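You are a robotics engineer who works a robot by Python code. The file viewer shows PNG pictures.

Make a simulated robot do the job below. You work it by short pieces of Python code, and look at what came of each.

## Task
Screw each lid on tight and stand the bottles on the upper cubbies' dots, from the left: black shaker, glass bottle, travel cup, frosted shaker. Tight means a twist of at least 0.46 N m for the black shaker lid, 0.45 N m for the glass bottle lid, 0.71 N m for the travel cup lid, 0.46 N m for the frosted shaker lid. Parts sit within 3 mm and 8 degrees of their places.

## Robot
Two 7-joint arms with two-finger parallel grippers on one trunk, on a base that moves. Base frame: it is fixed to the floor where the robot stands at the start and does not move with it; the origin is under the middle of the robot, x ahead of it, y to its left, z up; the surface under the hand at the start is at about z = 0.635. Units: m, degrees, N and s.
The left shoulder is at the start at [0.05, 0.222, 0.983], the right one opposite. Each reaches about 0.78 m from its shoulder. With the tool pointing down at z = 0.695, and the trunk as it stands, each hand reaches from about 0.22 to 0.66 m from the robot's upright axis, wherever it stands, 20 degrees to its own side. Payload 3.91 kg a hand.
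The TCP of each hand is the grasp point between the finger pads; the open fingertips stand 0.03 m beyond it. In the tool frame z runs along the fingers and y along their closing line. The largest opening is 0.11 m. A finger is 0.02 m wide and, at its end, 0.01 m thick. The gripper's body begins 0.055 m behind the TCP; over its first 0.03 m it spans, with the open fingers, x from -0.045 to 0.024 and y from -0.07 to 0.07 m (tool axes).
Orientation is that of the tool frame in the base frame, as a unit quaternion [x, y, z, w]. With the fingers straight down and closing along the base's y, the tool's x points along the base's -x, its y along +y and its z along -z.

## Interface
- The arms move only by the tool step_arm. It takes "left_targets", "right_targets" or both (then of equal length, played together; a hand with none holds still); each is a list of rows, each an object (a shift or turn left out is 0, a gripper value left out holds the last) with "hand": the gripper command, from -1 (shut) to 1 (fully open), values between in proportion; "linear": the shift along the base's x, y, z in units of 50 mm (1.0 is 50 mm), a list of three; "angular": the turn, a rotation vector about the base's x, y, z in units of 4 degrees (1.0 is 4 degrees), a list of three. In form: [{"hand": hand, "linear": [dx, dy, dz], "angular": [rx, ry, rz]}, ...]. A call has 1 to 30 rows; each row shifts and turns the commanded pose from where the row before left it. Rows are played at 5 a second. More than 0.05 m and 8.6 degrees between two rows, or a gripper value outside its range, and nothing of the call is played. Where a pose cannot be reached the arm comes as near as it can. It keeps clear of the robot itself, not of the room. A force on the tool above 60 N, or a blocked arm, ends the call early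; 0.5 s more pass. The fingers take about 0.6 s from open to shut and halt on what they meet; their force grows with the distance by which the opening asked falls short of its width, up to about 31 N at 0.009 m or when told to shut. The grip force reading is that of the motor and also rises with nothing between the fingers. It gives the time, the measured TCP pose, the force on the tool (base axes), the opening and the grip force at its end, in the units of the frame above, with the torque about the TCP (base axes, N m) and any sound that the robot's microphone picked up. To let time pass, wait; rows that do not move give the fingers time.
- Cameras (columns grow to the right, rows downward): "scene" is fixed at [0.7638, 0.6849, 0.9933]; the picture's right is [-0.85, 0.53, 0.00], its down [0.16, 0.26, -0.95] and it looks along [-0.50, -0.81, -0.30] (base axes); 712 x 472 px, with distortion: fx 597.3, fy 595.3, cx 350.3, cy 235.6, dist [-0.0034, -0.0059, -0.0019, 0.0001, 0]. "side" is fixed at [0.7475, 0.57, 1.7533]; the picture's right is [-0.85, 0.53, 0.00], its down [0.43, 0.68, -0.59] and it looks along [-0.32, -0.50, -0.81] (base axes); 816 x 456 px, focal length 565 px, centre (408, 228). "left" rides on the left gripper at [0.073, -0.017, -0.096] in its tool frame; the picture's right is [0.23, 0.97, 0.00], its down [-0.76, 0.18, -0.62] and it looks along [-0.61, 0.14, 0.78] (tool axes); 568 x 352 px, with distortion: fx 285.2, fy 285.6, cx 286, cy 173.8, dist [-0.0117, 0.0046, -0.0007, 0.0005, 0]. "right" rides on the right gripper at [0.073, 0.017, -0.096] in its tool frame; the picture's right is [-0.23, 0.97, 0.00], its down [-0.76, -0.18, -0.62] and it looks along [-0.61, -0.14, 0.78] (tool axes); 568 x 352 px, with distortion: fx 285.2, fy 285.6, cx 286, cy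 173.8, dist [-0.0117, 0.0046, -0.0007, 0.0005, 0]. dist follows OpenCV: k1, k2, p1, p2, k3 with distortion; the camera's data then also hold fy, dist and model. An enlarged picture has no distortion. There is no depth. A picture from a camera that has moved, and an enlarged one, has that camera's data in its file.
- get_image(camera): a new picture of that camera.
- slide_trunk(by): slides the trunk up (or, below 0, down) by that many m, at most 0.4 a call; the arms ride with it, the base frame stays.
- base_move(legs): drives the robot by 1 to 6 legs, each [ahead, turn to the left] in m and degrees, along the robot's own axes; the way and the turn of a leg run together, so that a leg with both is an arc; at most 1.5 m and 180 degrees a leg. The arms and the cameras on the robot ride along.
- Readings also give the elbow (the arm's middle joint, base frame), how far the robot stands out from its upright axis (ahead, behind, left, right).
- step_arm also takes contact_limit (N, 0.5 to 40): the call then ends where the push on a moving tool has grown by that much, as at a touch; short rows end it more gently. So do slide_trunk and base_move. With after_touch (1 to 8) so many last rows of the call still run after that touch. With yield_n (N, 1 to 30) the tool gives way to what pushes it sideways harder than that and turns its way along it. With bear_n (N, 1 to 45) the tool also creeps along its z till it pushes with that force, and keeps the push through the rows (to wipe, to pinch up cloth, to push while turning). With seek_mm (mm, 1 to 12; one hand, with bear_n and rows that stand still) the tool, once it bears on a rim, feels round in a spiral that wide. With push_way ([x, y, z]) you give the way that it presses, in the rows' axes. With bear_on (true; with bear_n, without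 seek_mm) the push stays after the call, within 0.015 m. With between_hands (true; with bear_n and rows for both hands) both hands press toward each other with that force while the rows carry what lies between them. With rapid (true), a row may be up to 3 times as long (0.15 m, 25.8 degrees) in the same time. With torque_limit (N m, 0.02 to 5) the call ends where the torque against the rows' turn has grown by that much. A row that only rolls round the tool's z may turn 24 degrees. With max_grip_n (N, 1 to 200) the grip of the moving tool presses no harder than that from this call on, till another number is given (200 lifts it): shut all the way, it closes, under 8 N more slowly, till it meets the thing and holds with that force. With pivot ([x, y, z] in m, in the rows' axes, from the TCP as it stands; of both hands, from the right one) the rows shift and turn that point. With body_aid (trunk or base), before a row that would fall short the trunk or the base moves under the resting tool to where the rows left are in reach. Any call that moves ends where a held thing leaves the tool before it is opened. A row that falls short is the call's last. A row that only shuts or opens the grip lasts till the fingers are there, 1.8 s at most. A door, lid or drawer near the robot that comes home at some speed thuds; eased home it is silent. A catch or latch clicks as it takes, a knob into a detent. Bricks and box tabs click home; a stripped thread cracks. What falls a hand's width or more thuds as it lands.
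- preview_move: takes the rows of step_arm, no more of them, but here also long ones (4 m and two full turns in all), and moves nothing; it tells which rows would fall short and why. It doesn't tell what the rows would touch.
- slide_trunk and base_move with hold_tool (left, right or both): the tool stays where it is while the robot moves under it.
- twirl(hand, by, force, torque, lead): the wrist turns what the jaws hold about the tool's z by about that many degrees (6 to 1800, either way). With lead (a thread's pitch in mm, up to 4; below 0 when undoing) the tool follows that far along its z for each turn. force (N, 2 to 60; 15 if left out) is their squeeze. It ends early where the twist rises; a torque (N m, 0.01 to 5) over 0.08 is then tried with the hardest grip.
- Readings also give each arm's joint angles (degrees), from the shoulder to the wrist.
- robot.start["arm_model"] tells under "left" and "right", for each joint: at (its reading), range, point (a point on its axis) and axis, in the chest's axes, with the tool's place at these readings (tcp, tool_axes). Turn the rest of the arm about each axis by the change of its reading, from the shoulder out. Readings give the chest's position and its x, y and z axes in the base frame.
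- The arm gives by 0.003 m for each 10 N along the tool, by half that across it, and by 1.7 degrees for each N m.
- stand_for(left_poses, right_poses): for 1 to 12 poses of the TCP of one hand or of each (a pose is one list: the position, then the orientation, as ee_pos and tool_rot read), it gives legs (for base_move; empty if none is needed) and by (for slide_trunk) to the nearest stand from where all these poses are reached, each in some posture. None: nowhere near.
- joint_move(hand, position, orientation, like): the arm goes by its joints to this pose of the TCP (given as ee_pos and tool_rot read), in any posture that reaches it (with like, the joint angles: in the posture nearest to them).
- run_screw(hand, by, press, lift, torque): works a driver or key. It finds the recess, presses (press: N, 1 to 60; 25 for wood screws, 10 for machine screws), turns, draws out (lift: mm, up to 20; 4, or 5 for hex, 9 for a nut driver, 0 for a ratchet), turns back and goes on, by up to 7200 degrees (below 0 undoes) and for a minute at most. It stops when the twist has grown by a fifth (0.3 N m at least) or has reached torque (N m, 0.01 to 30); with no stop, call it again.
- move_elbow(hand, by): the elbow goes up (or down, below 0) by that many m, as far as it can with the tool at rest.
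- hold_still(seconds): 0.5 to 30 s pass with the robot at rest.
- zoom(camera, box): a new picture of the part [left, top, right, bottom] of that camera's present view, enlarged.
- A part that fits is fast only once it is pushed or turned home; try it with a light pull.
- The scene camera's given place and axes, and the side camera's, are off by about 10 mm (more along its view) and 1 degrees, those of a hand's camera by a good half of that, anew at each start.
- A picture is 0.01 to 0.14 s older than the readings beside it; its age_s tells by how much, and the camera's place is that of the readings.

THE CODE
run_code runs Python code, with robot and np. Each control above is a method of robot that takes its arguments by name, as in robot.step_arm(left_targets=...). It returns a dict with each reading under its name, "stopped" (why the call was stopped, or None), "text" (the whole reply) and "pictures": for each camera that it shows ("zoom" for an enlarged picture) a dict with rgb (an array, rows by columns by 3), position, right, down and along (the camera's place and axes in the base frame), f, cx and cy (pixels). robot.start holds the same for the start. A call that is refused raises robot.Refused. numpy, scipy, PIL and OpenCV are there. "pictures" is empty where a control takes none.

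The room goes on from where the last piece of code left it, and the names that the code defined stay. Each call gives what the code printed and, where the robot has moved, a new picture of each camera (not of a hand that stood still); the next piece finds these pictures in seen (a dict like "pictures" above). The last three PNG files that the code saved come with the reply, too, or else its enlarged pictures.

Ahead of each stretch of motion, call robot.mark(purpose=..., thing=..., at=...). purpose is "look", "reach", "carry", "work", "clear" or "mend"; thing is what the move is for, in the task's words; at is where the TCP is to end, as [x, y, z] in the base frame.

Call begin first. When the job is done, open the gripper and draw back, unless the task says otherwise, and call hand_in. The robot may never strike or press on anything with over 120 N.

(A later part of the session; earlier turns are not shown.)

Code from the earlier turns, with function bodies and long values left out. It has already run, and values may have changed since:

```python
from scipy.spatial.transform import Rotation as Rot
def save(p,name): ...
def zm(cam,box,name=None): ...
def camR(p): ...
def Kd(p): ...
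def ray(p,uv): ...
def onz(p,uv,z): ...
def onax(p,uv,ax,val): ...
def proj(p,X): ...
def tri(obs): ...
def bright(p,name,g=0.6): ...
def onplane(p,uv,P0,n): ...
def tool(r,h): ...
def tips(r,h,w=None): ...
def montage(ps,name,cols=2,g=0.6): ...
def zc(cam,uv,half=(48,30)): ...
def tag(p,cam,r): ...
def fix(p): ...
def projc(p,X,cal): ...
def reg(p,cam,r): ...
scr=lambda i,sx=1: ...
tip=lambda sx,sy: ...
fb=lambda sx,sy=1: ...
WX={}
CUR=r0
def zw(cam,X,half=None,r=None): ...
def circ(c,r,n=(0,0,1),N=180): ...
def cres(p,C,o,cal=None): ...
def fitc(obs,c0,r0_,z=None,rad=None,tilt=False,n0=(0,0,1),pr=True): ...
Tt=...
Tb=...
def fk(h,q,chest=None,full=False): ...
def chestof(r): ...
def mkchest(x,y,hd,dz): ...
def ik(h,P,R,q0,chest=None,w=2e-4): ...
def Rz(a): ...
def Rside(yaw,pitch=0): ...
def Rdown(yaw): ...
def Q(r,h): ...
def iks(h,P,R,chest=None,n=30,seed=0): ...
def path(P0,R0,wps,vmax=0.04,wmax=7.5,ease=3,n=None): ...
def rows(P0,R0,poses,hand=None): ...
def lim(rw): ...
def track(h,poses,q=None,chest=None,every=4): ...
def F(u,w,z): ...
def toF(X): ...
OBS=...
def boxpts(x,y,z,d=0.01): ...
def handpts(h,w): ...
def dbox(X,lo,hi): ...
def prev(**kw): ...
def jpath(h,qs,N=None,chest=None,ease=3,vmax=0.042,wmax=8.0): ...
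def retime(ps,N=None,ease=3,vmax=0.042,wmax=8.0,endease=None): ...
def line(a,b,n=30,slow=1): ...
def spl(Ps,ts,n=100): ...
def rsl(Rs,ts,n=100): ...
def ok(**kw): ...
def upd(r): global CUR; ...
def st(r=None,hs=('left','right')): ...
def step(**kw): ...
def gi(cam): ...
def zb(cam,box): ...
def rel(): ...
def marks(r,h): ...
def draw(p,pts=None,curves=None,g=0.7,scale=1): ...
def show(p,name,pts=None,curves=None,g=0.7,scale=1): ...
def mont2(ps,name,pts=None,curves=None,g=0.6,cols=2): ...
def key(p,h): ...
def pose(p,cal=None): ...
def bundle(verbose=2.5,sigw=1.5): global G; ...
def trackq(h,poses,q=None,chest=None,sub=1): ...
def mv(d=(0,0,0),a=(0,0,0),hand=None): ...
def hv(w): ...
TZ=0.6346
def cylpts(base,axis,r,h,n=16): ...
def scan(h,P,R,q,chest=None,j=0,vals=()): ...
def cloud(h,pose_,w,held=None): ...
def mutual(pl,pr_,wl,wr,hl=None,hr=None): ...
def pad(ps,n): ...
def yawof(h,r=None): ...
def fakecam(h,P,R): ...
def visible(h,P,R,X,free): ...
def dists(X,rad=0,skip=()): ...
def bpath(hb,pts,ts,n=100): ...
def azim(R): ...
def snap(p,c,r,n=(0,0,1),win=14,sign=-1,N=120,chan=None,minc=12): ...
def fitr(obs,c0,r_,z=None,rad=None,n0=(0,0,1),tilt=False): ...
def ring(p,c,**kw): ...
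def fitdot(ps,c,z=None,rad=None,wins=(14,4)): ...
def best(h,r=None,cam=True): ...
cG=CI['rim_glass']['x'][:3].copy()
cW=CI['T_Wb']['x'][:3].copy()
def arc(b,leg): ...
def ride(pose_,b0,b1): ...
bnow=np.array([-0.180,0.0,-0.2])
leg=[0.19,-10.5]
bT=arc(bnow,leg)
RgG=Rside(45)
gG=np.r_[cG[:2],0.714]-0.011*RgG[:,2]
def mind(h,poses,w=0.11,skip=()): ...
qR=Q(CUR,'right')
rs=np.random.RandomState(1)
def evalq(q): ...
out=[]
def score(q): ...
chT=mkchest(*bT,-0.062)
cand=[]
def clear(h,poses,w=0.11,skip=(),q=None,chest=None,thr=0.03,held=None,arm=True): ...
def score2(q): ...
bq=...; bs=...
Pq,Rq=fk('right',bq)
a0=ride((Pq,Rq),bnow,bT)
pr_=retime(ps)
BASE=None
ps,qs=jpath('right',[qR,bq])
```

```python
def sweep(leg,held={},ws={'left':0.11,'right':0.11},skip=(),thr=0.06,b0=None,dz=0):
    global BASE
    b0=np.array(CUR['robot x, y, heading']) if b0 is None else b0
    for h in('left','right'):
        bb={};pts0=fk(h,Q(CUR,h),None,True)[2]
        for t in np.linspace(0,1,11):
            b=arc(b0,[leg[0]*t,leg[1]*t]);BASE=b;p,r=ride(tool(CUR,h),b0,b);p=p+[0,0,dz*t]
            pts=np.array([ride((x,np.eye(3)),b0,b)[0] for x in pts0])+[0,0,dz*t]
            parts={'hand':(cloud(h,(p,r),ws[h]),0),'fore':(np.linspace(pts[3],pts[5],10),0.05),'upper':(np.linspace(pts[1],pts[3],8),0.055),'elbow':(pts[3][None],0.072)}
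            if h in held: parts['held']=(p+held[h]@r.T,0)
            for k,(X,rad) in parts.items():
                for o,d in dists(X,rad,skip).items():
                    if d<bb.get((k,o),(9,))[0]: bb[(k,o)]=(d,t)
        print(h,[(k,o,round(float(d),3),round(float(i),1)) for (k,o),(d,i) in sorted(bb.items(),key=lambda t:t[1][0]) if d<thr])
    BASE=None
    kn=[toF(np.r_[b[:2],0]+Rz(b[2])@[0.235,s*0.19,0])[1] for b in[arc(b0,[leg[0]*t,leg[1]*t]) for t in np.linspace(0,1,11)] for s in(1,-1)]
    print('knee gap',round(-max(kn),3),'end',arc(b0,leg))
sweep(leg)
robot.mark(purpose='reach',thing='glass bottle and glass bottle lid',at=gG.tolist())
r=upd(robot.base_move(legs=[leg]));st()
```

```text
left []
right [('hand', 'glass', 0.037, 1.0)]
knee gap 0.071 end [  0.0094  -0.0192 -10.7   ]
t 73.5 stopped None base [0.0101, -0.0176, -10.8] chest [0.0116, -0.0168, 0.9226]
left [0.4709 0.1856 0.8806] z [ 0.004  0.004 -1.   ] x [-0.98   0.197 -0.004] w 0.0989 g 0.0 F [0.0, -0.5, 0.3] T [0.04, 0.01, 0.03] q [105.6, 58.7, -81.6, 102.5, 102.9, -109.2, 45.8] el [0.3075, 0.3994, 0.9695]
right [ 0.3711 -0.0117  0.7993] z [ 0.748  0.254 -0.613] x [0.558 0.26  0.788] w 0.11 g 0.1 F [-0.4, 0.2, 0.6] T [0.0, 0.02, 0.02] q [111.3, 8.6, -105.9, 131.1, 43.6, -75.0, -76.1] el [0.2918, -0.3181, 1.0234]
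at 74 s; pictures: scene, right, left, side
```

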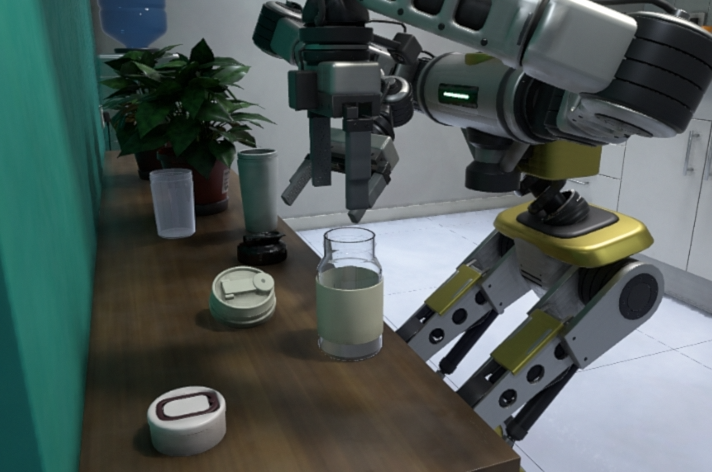

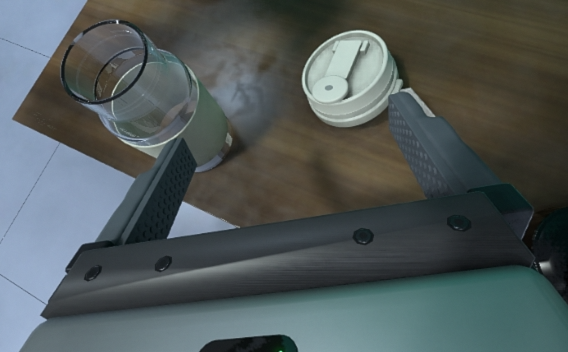

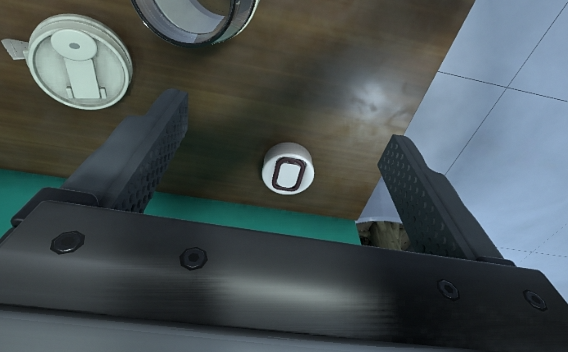

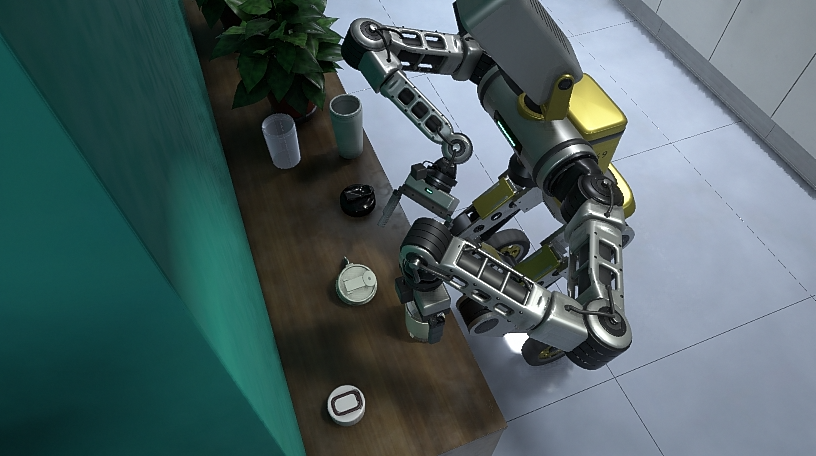

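```python
E1=[zw('left',cW+[0,0,0.01]),zw('right',cG,(72,45)),zw('left',WX['btn'],(72,45)),zw('right',WX['btn'],(72,45))]
mont2(E1,'m1.png',np.array([WX['knob'],WX['btn']]),[circ(cW,0.0348),circ(cG,0.0308),circ(*Tt),circ(*Tb)])
PL,RL=tool(CUR,'left');PR,RR=tool(CUR,'right')
preR=(gG-0.085*RgG[:,2]+[0,0,0.005],RgG)
ps=[(PR,RR)]+line((PR,RR),preR)+line(preR,(gG,RgG),slow=1.8);pr_=retime(ps,N=15);print(lim(rows(PR,RR,pr_)));track('right',pr_,every=7);clear('right',pr_,thr=0.055)
gW=np.r_[cW[:2],0.672];RgW=Rdown(-12)
ps=list(zip(spl([PL,(0.59,0.19,0.82),gW+[-0.002,0,0.06],gW],[0,0.45,0.8,1]),rsl([RL,RgW],[0,1])));ps=[(p,r,1+0.9*(i>80)) for i,(p,r) in enumerate(ps)]
pl=retime(ps,N=15);print(lim(rows(PL,RL,pl)));track('left',pl,every=7);clear('left',pl,w=0.095,thr=0.055);mutual(pl,pr_,0.1,0.11)
print(ok(left_targets=rows(PL,RL,pl,hv(0.095)),right_targets=rows(PR,RR,pr_,1)))
```

```text
m1.png tile 568 351
(15, np.float64(0.0172), np.float64(5.9))
0 [ 0.37  -0.009  0.797] [ 111.    8. -107.  132.   41.  -75.  -75.] el [ 0.29 -0.32  1.02] 
7 [0.354 0.047 0.728] [  88.    3. -130.  124.  -31.  -76.  -58.] el [ 0.31 -0.3   0.9 ] 
14 [0.412 0.115 0.714] [  85.   -6. -128.  102.  -34.  -65.  -51.] el [ 0.32 -0.25  0.88] 
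right clear: [('finger', 'glass', 0.013, 13), ('body', 'glass', 0.023, 14), ('body', 'top', 0.032, 14), ('fore', 'top', 0.04, 14), ('finger', 'lidT', 0.046, 14), ('body', 'div', 0.047, 14), ('elbow', 'travel', 0.049, 8)]
(15, np.float64(0.028), np.float64(0.07))
0 [0.478 0.186 0.879] [ 105.   58.  -82.  101.  102. -109.   45.] el [0.31 0.4  0.97] 
7 [0.626 0.191 0.778] [ 94.  40. -88.  60.  90. -95.  19.] el [0.37 0.32 0.94] 
14 [0.647 0.191 0.672] [ 84.  35. -90.  49.  88. -84.  13.] el [0.38 0.3  0.89] 
left clear: [('finger', 'top', 0.007, 14), ('finger', 'lidW', 0.009, 11), ('fore', 'wall', 0.054, 14)]
mutual [0.124 0.135 0.155 0.176 0.195 0.202 0.209 0.214 0.215 0.19  0.169 0.148 0.129 0.116 0.11 ]
every row is in reach
at 74 s; pictures: scene, side, m1.png
```

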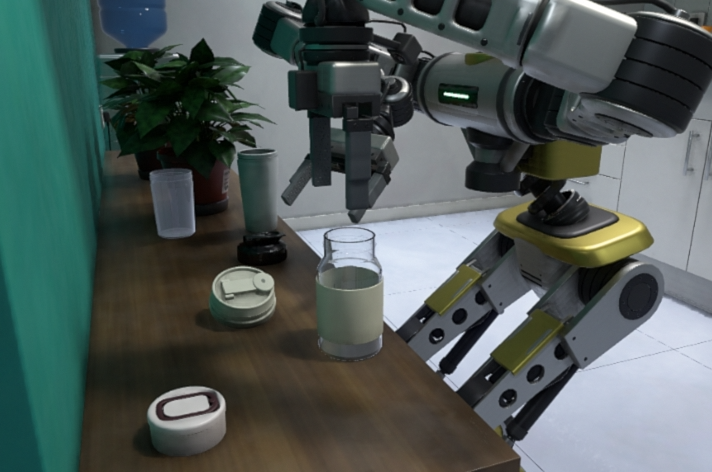

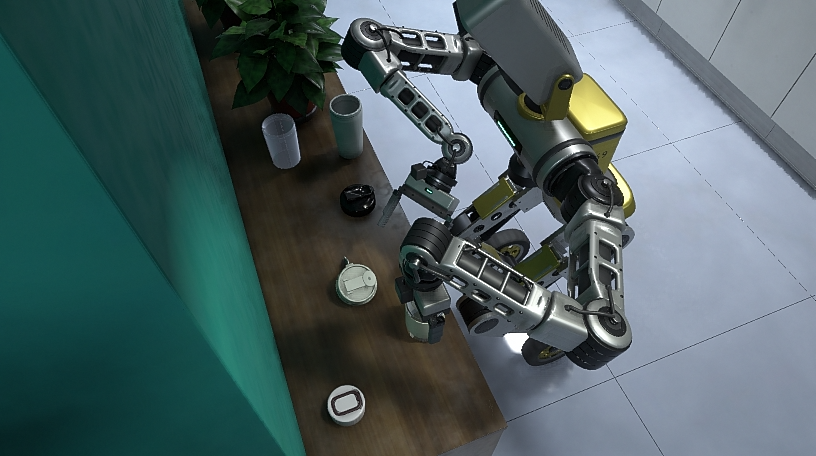

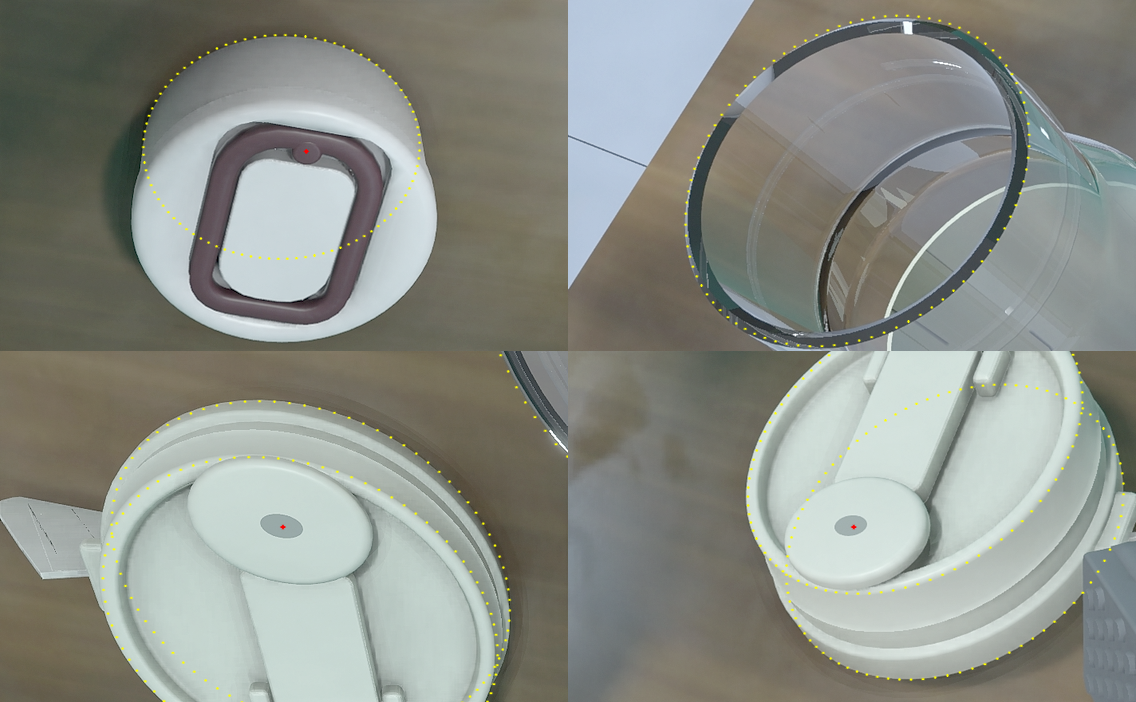

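```python
robot.mark(purpose='reach',thing='glass bottle and glass bottle lid',at=gG.tolist())
r=step(left_targets=rows(PL,RL,pl,hv(0.095)),right_targets=rows(PR,RR,pr_,1))
PL,RL=best('left');PR,RR=best('right');print('lid in tool',RL.T@(cW-PL),'glass in tool',RR.T@(np.r_[cG[:2],TZ]-PR))
E2=[zw('left',cW+[0,0,0.015],(128,80)),zw('scene',cW+[0,0,0.03],(90,60)),zw('right',cG-[0,0,0.02],(160,100)),zw('side',gG)]
mont2(E2,'m1.png',np.r_[np.array([WX['knob']]),marks(CUR,'left'),marks(CUR,'right')],[circ(cW,0.0348),circ(cG,0.0308)])
```

```text
t 77.0 stopped None base [0.0106, -0.0176, -10.8] chest [0.0116, -0.0169, 0.9242]
left [0.6475 0.1913 0.6701] z [-0.002  0.002 -1.   ] x [-0.979  0.205  0.002] w 0.095 g 0.0 F [0.2, -0.6, -0.1] T [-0.04, 0.0, 0.0] q [82.3, 34.6, -87.6, 49.0, 86.4, -84.5, 13.2] el [0.3788, 0.2955, 0.8921]
right [0.4134 0.1144 0.7151] z [0.708 0.706 0.001] x [ 0.003 -0.005  1.   ] w 0.11 g 0.1 F [-0.3, 0.3, -0.8] T [-0.03, -0.02, -0.02] q [81.1, -3.9, -124.8, 101.4, -35.9, -62.5, -54.3] el [0.3141, -0.2644, 0.8649]
  * left joints allow a turn about the tool's z of [180.0, -160.0]
  * right joints allow a turn about the tool's z of [210.0, -140.0]
lid in tool [ 0.0002 -0.0005  0.036 ] glass in tool [-0.08   -0.0008  0.0109]
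m1.png tile 816 475
at 77 s; pictures: scene, right, left, side, m1.png
```

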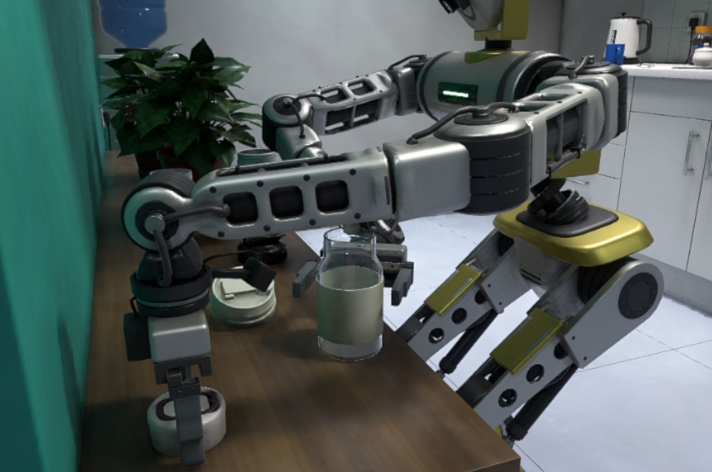

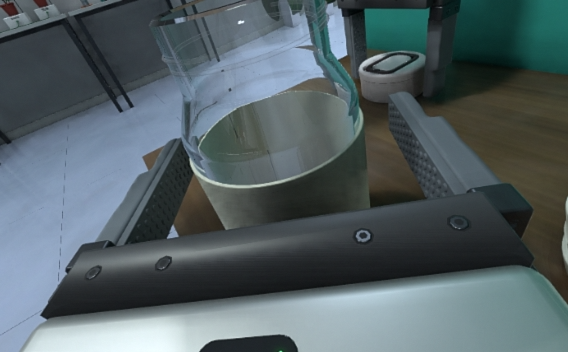

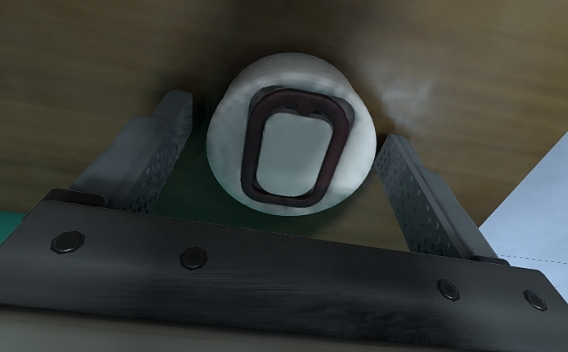

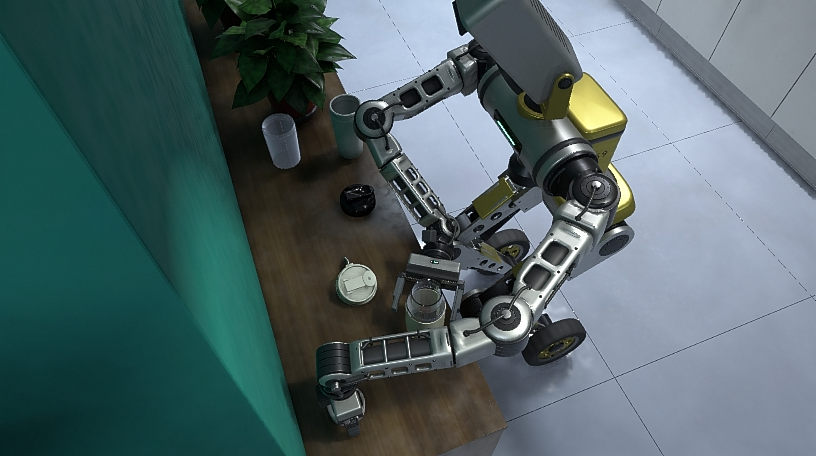

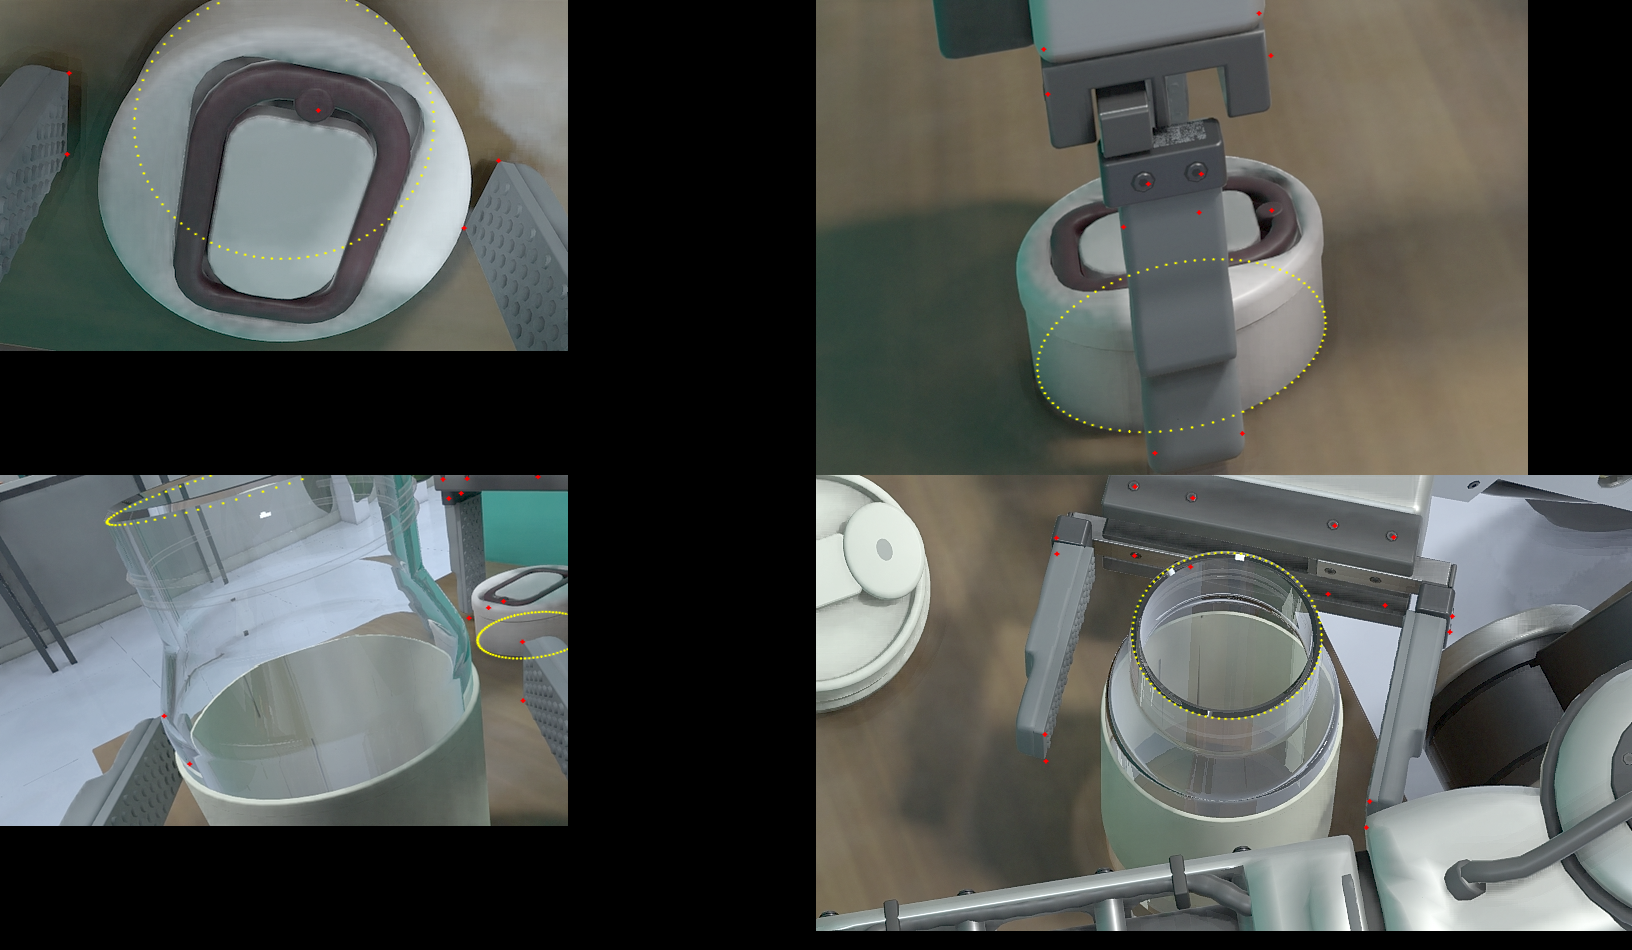

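```python
OBS.pop('lidW',None)
heldW=cylpts((0,0,0.036),(0,0,-1),0.0363,0.036)
PH=np.r_[cG[:2],cG[2]+0.006+0.036]
for yawH in(85,):
    ps=list(zip(spl([PL,PL+[-0.002,0,0.05],(0.575,0.17,0.825),PH+[0.04,0.012,0.022],PH],[0,0.17,0.55,0.85,1]),rsl([RL,RL,Rdown(yawH)],[0,0.08,1])))
    ps=[(p,r,1+0.9*(i>85)) for i,(p,r) in enumerate(ps)]
    pl=retime(ps,vmax=0.035);print(lim(rows(PL,RL,pl)));qe=track('left',pl,every=5);clear('left',pl,w=0.072,held=heldW);mutual(pl,[(PR,RR)]*len(pl),0.072,0.082,heldW)
rl=[mv(hand=hv(0.08)),mv(hand=hv(0.072)),mv(hand=-1)]+rows(PL,RL,pl)
rr=[mv(RR@[0,-0.0008,0],hand=hv(0.092)),mv(hand=hv(0.081)),mv(hand=-1)]+[mv()]*len(pl)
t=ok(left_targets=rl,right_targets=rr);print(t)
if t.startswith('every') and qe[6]>140:
    robot.mark(purpose='reach',thing='glass bottle and glass bottle lid',at=PL.tolist())
    r=step(left_targets=rl[:3],right_targets=rr[:3],max_grip_n=200)
    if 0.065<r['left_gripper_width']<0.075 and 0.076<r['right_gripper_width']<0.086:
        hl=best('left')[1].T@(cW-best('left')[0]);hg=best('right')[1].T@(np.r_[cG[:2],TZ]-best('right')[0]);print(hl,hg)
        robot.mark(purpose='carry',thing='glass bottle lid',at=PH.tolist())
        r=step(left_targets=rl[3:])
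        PL,RL=best('left');lidP=(PL+RL@[0,0,0.036],0.0348,-RL[:,2]);print(lidP,cG)
        E3=[zw('scene',cG),zw('side',cG),zb('right',[120,0,380,160]),zw('left',cG+[0,0,0.025],(160,100))]
        mont2(E3,'m1.png',None,[circ(*lidP),circ(cG,0.0308)]);mont2(E3,'m2.png')
```

```text
(17, np.float64(0.0343), np.float64(7.92))
0 [0.647 0.192 0.68 ] [ 83.  35. -87.  49.  87. -85.  14.] el [0.38 0.3  0.89] 
5 [0.615 0.183 0.79 ] [ 94.  41. -85.  65.  89. -98.  55.] el [0.37 0.33 0.94] 
10 [0.491 0.144 0.845] [  99.   52.  -81.  100.   99. -105.  120.] el [0.33 0.37 0.96] 
15 [0.423 0.123 0.827] [  99.   55.  -82.  117.  102. -101.  157.] el [0.32 0.39 0.96] 
16 [0.42  0.123 0.825] [  99.   55.  -82.  117.  102. -101.  159.] el [0.32 0.39 0.96] 
left clear: [('held', 'glass', 0.005, 16), ('held', 'top', 0.009, 0), ('finger', 'glass', 0.011, 16), ('finger', 'top', 0.015, 0)]
mutual [0.114 0.121 0.128 0.139 0.146 0.134 0.122 0.112 0.1   0.089 0.085 0.087 0.084 0.078 0.069 0.062 0.059]
every row is in reach
t 78.3 stopped None base [0.0106, -0.0176, -10.8] chest [0.0115, -0.0169, 0.9243]
left [0.6473 0.1915 0.67  ] z [-0.002  0.002 -1.   ] x [-0.979  0.205  0.002] w 0.0715 g 30.2 F [0.5, 0.5, -0.6] T [0.04, 0.0, -0.01] q [82.3, 34.6, -87.6, 49.0, 86.4, -84.4, 13.3] el [0.3788, 0.2955, 0.8921]
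right [0.412  0.1149 0.7151] z [0.706 0.708 0.003] x [-0.003 -0.001  1.   ] w 0.0814 g 30.5 F [-0.2, 0.2, 3.2] T [-0.04, 0.06, 0.01] q [81.1, -4.0, -124.8, 101.5, -36.0, -62.7, -54.7] el [0.3137, -0.2611, 0.8656]
  * left_mean force [0.04, 0.29, 0.21]
  * right_mean force [0.09, -0.48, 1.46]
  * left joints allow a turn about the tool's z of [180.0, -160.0]
  * right joints allow a turn about the tool's z of [210.0, -140.0]
[ 0.0002 -0.0006  0.036 ] [-0.0805  0.0004  0.0109]
t 82.0 stopped None base [0.0106, -0.0176, -10.8] chest [0.0129, -0.017, 0.9196]
left [0.4207 0.1223 0.8246] z [ 0.005  0.007 -1.   ] x [-0.09  -0.996 -0.007] w 0.0715 g 30.1 F [0.6, -0.1, 0.0] T [0.03, 0.01, 0.01] q [102.2, 55.5, -84.8, 117.2, 103.0, -100.5, 158.6] el [0.3226, 0.3869, 0.9591]
right [0.412  0.1149 0.7151] z [0.708 0.706 0.001] x [-0.001 -0.001  1.   ] w 0.0814 g 30.7 F [0.7, 0.1, 3.6] T [-0.03, 0.08, 0.01] q [82.6, -4.3, -125.0, 102.3, -34.8, -63.3, -54.3] el [0.3129, -0.2634, 0.8681]
  * left joints allow a turn about the tool's z of [330.0, -10.0]
(array([0.4208, 0.1234, 0.7892]), 0.0348, array([-0.0039, -0.0057,  1.    ])) [0.4201 0.1227 0.7831]
m1.png tile 816 475
m2.png tile 816 475
at 82 s; pictures: scene, right, left, side, m1.png, m2.png
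```

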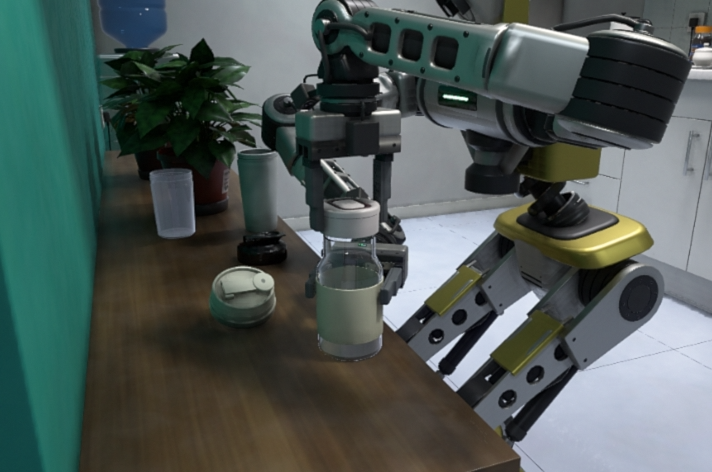

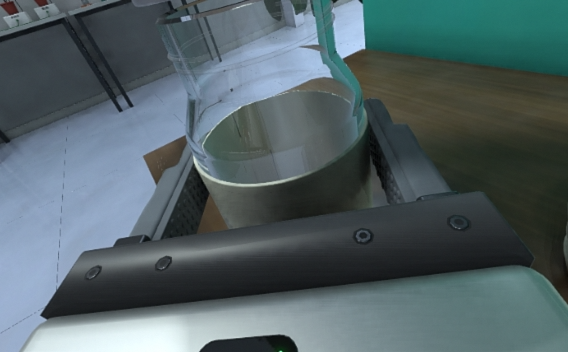

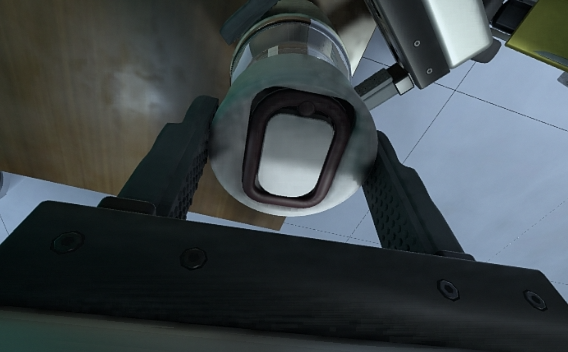

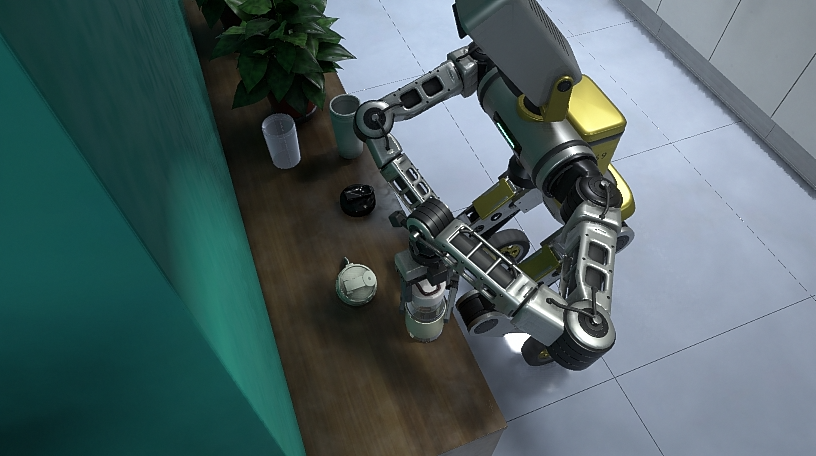

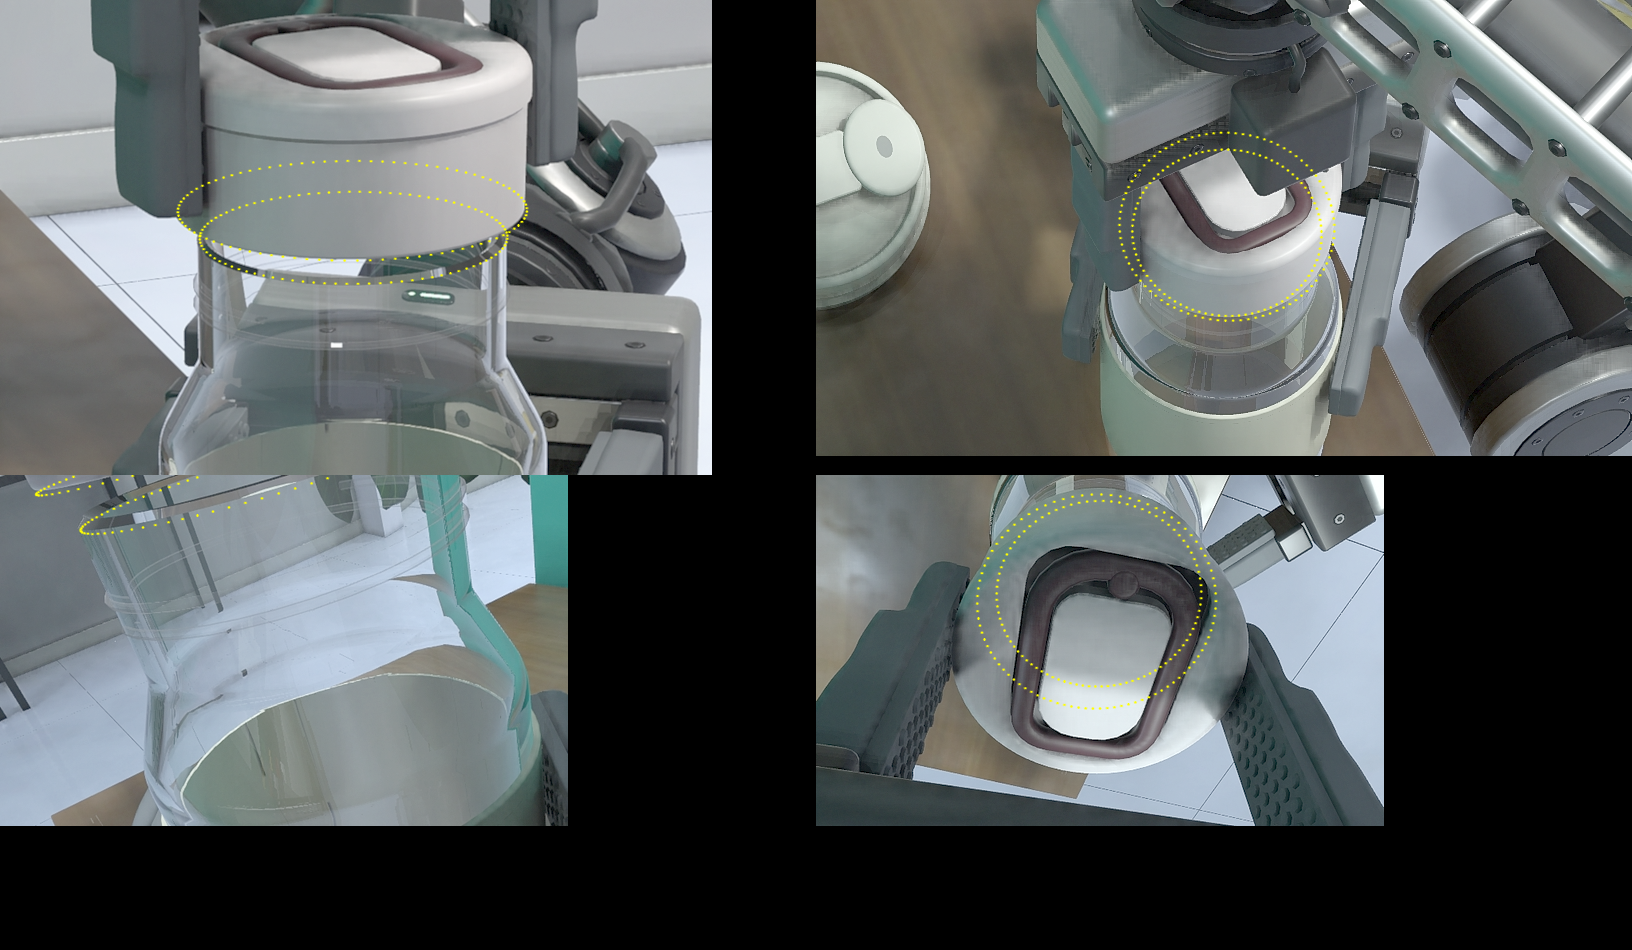

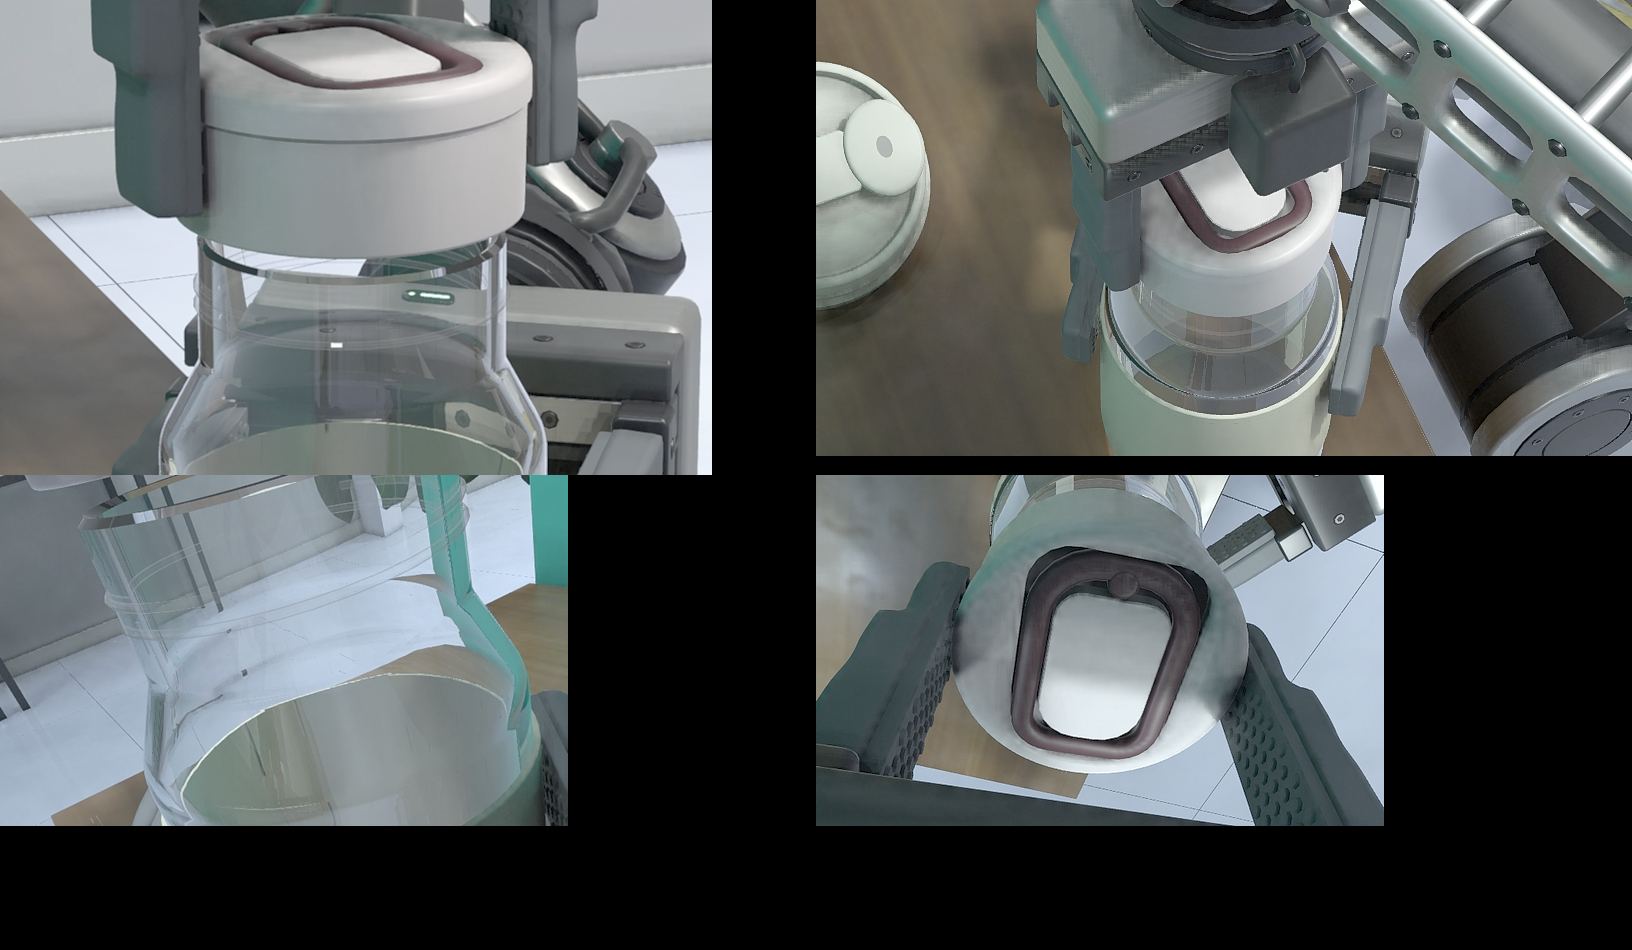

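```python
def level(h,R=None):
    R=best(h)[1] if R is None else R
    return np.degrees(np.cross(R[:,2],[0,0,-1]))
lv=level('left');print(lv)
d=np.array([-0.0007,-0.0003,0])-np.cross(np.radians(lv),[0,0,-0.036]);print(d)
robot.mark(purpose='carry',thing='glass bottle lid',at=(PL-[0,0,0.025]).tolist())
r=step(left_targets=[mv(d+[0,0,-0.002],lv),mv((0,0,-0.003)),mv((0,0,-0.003))]+[mv((0,0,-0.004))]*3+[mv((0,0,-0.0025))]*5,contact_limit=5)
PL,RL=best('left');print('lid bottom below rim',cG[2]-(PL[2]-0.036),PL)
p=zw('scene',cG);show(p,'m1.png',g=0.7)
```

```text
[-0.326  0.224  0.   ]
[-0.0006 -0.0001  0.    ]
t 84.6 stopped stopped in row 10 (left hand): the force on the tool changed by as much as was asked; the commanded pose now lies on the row's line, as far along as the tool got base [0.0106, -0.0176, -10.8] chest [0.013, -0.0169, 0.9195]
left [0.4206 0.1223 0.7998] z [-0.002 -0.004 -1.   ] x [-0.092 -0.996  0.004] w 0.0712 g 29.8 F [0.2, -0.4, 0.7] T [-0.04, 0.02, -0.01] q [99.1, 56.3, -86.0, 118.6, 100.2, -97.5, 158.5] el [0.3227, 0.3918, 0.9491]
right [0.4121 0.1147 0.7152] z [0.708 0.706 0.001] x [-0.001 -0.001  1.   ] w 0.0814 g 30.5 F [0.4, 0.6, 0.3] T [0.05, -0.01, -0.01] q [82.6, -4.3, -125.0, 102.4, -34.8, -63.3, -54.3] el [0.3129, -0.2634, 0.8681]
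  * left joints allow a turn about the tool's z of [330.0, -10.0]
  * stopped in row 10 (left hand) the force on the tool changed by as much as was asked; the commanded pose now lies on the row's line, as far along as the tool got
lid bottom below rim 0.01874488019027798 [0.4205 0.1226 0.8004]
at 85 s; pictures: scene, right, left, side, m1.png
```

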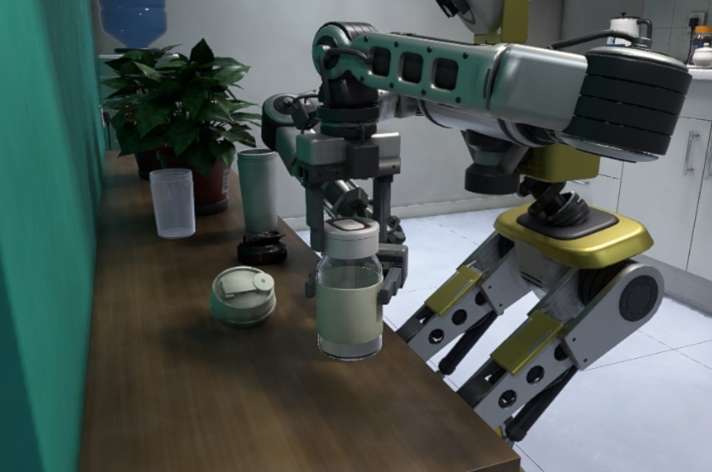

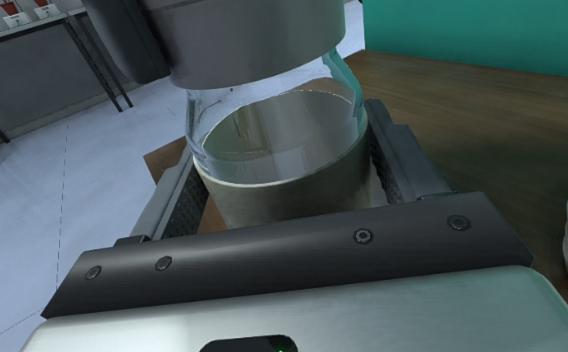

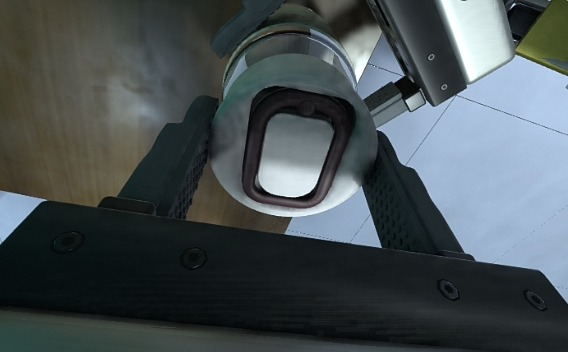

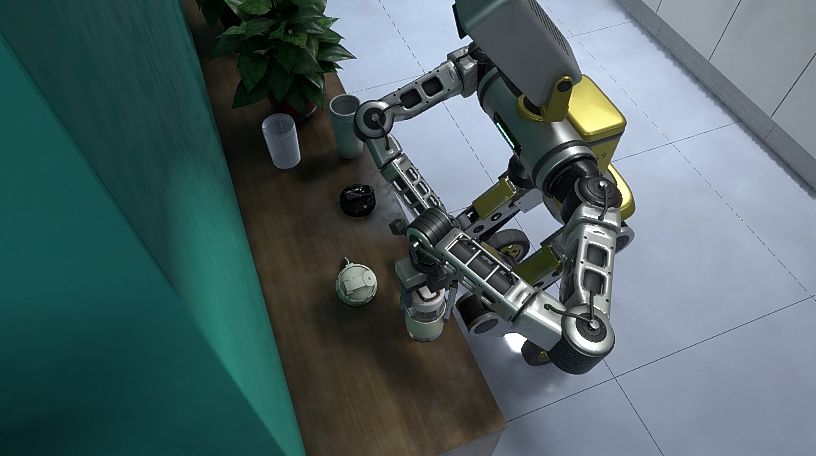

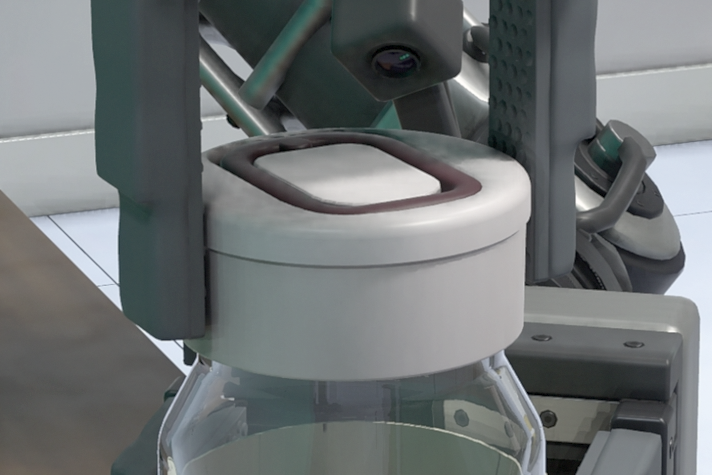

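```python
y0=yawof('left');z0=PL[2]
angs=[5,10]+[13.5]*16+[11,10,9,8]+[7.2]*8;print(sum(angs),len(angs))
robot.mark(purpose='work',thing='glass bottle lid',at=(PL-[0,0,0.003]).tolist())
r=step(left_targets=[mv(a=(0,0,-a)) for a in angs],bear_n=5,torque_limit=0.3,max_grip_n=18)
PL,RL=best('left');print('turned',(y0-yawof('left'))%360,'dz',PL[2]-z0)
p=zw('scene',cG);show(p,'m1.png',g=0.7)
```

```text
326.6 30
t 91.0 stopped None base [0.0106, -0.0176, -10.8] chest [0.0127, -0.0169, 0.9196]
left [0.4196 0.1231 0.7966] z [-0.001  0.003 -1.   ] x [ 0.472 -0.882 -0.003] w 0.0716 g 19.5 F [-1.5, 1.9, 6.0] T [-0.02, 0.08, 0.08] q [82.3, 54.0, -66.9, 118.8, 94.3, -106.9, -166.8] el [0.3307, 0.3847, 0.9033]
right [0.4124 0.1146 0.7151] z [0.709 0.705 0.   ] x [0. 0. 1.] w 0.0814 g 30.2 F [0.3, -0.6, -0.4] T [-0.02, 0.08, -0.09] q [82.6, -4.3, -124.9, 102.3, -34.5, -63.3, -54.4] el [0.3129, -0.2634, 0.8681]
  * left joints allow a turn about the tool's z of [0.0, -340.0]
turned 326.58135373891537 dz -0.0038621743816876775
at 91 s; pictures: scene, right, left, side, m1.png
```

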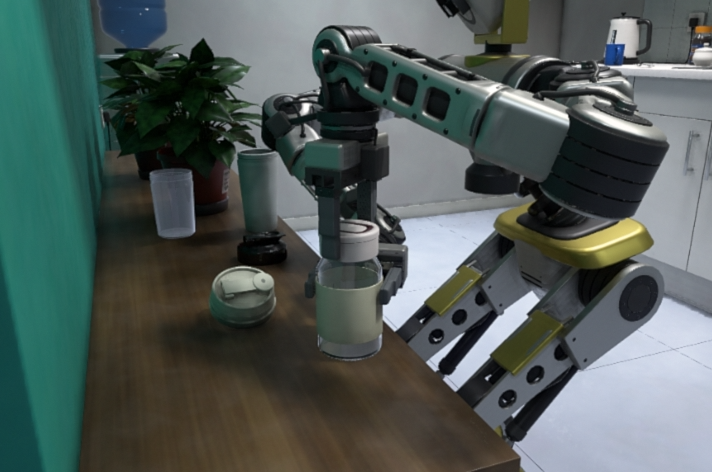

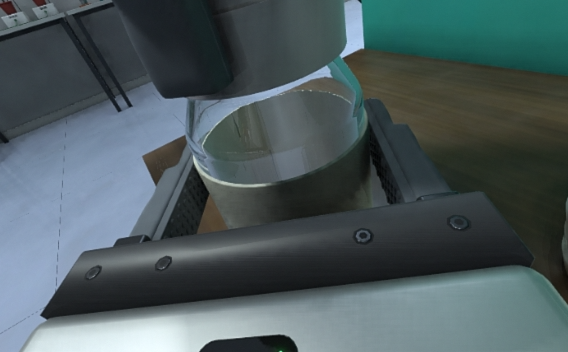

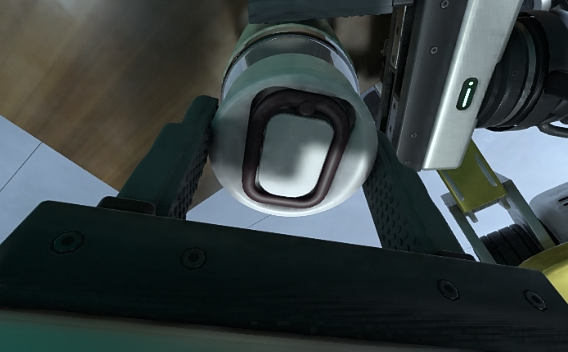

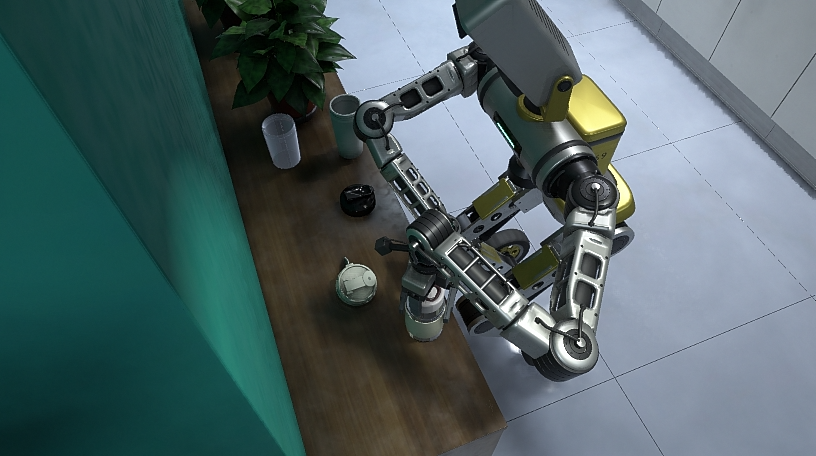

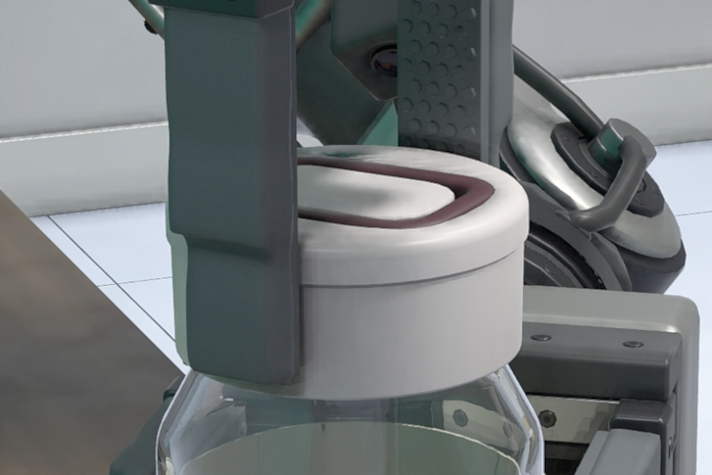

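```python
rw=[mv((0,0,0.0015),hand=hv(0.086))]+[mv(a=(0,0,a)) for a in(12,21,23.5,23.5,23.5,23.5,23.5,19,10.5)]+[mv(hand=hv(0.072)),mv(hand=-1)]
t=ok(left_targets=rw);print(t)
if t.startswith('every'):
    r=step(left_targets=rw,max_grip_n=200)
    if r['stopped'] is None and 0.068<r['left_gripper_width']<0.074:
        y0=yawof('left');z0=CUR['left_ee_pos'][2]
        r=step(left_targets=[mv(a=(0,0,-3))]+[mv(a=(0,0,-4.5))]*29,bear_n=4,torque_limit=0.36)
        print('turned',(y0-yawof('left'))%360,'dz',CUR['left_ee_pos'][2]-z0)
```

```text
every row is in reach
t 94.6 stopped None base [0.0106, -0.0176, -10.8] chest [0.0121, -0.0174, 0.931]
left [0.4203 0.1208 0.7973] z [ 0.003  0.005 -1.   ] x [-0.473  0.881  0.003] w 0.0711 g 30.8 F [-0.4, 0.0, 0.2] T [-0.02, 0.0, -0.01] q [84.9, 55.0, -72.3, 119.3, 93.8, -103.4, 13.1] el [0.3288, 0.3858, 0.9194]
right [0.4133 0.114  0.7156] z [0.707 0.707 0.003] x [-0.004 -0.     1.   ] w 0.0814 g 30.1 F [1.2, 0.5, 0.1] T [-0.05, -0.13, 0.01] q [81.0, -4.6, -126.0, 100.7, -36.5, -63.2, -53.5] el [0.313, -0.2565, 0.8723]
  * left_mean force [-0.21, 0.13, 0.03]
  * right_mean force [0.69, -0.38, -0.07]
  * left joints allow a turn about the tool's z of [180.0, -160.0]
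t 96.2 stopped stopped in row 5 (left hand): the torque grew by the amount asked; the commanded pose is now the measured one base [0.0106, -0.0177, -10.8] chest [0.0121, -0.0175, 0.931]
left [0.4201 0.1209 0.7971] z [ 0.004  0.005 -1.   ] x [-0.209  0.978  0.004] w 0.0711 g 31.3 F [-0.9, 1.4, 0.9] T [0.0, -0.03, -0.37] q [84.2, 54.9, -71.5, 119.4, 93.6, -103.8, -2.9] el [0.3297, 0.3856, 0.9163]
right [0.4131 0.1142 0.7157] z [0.709 0.705 0.004] x [-0.003 -0.003  1.   ] w 0.0814 g 30.0 F [0.3, 0.6, 0.8] T [0.0, 0.03, 0.32] q [80.9, -4.6, -125.9, 100.7, -36.5, -63.3, -53.5] el [0.313, -0.2565, 0.8723]
  * left joints allow a turn about the tool's z of [170.0, -170.0]
  * stopped in row 5 (left hand) the torque grew by the amount asked; the commanded pose is now the measured one
turned 16.159288020178778 dz -0.00019999999999997797
at 96 s; pictures: scene, right, left, side
```

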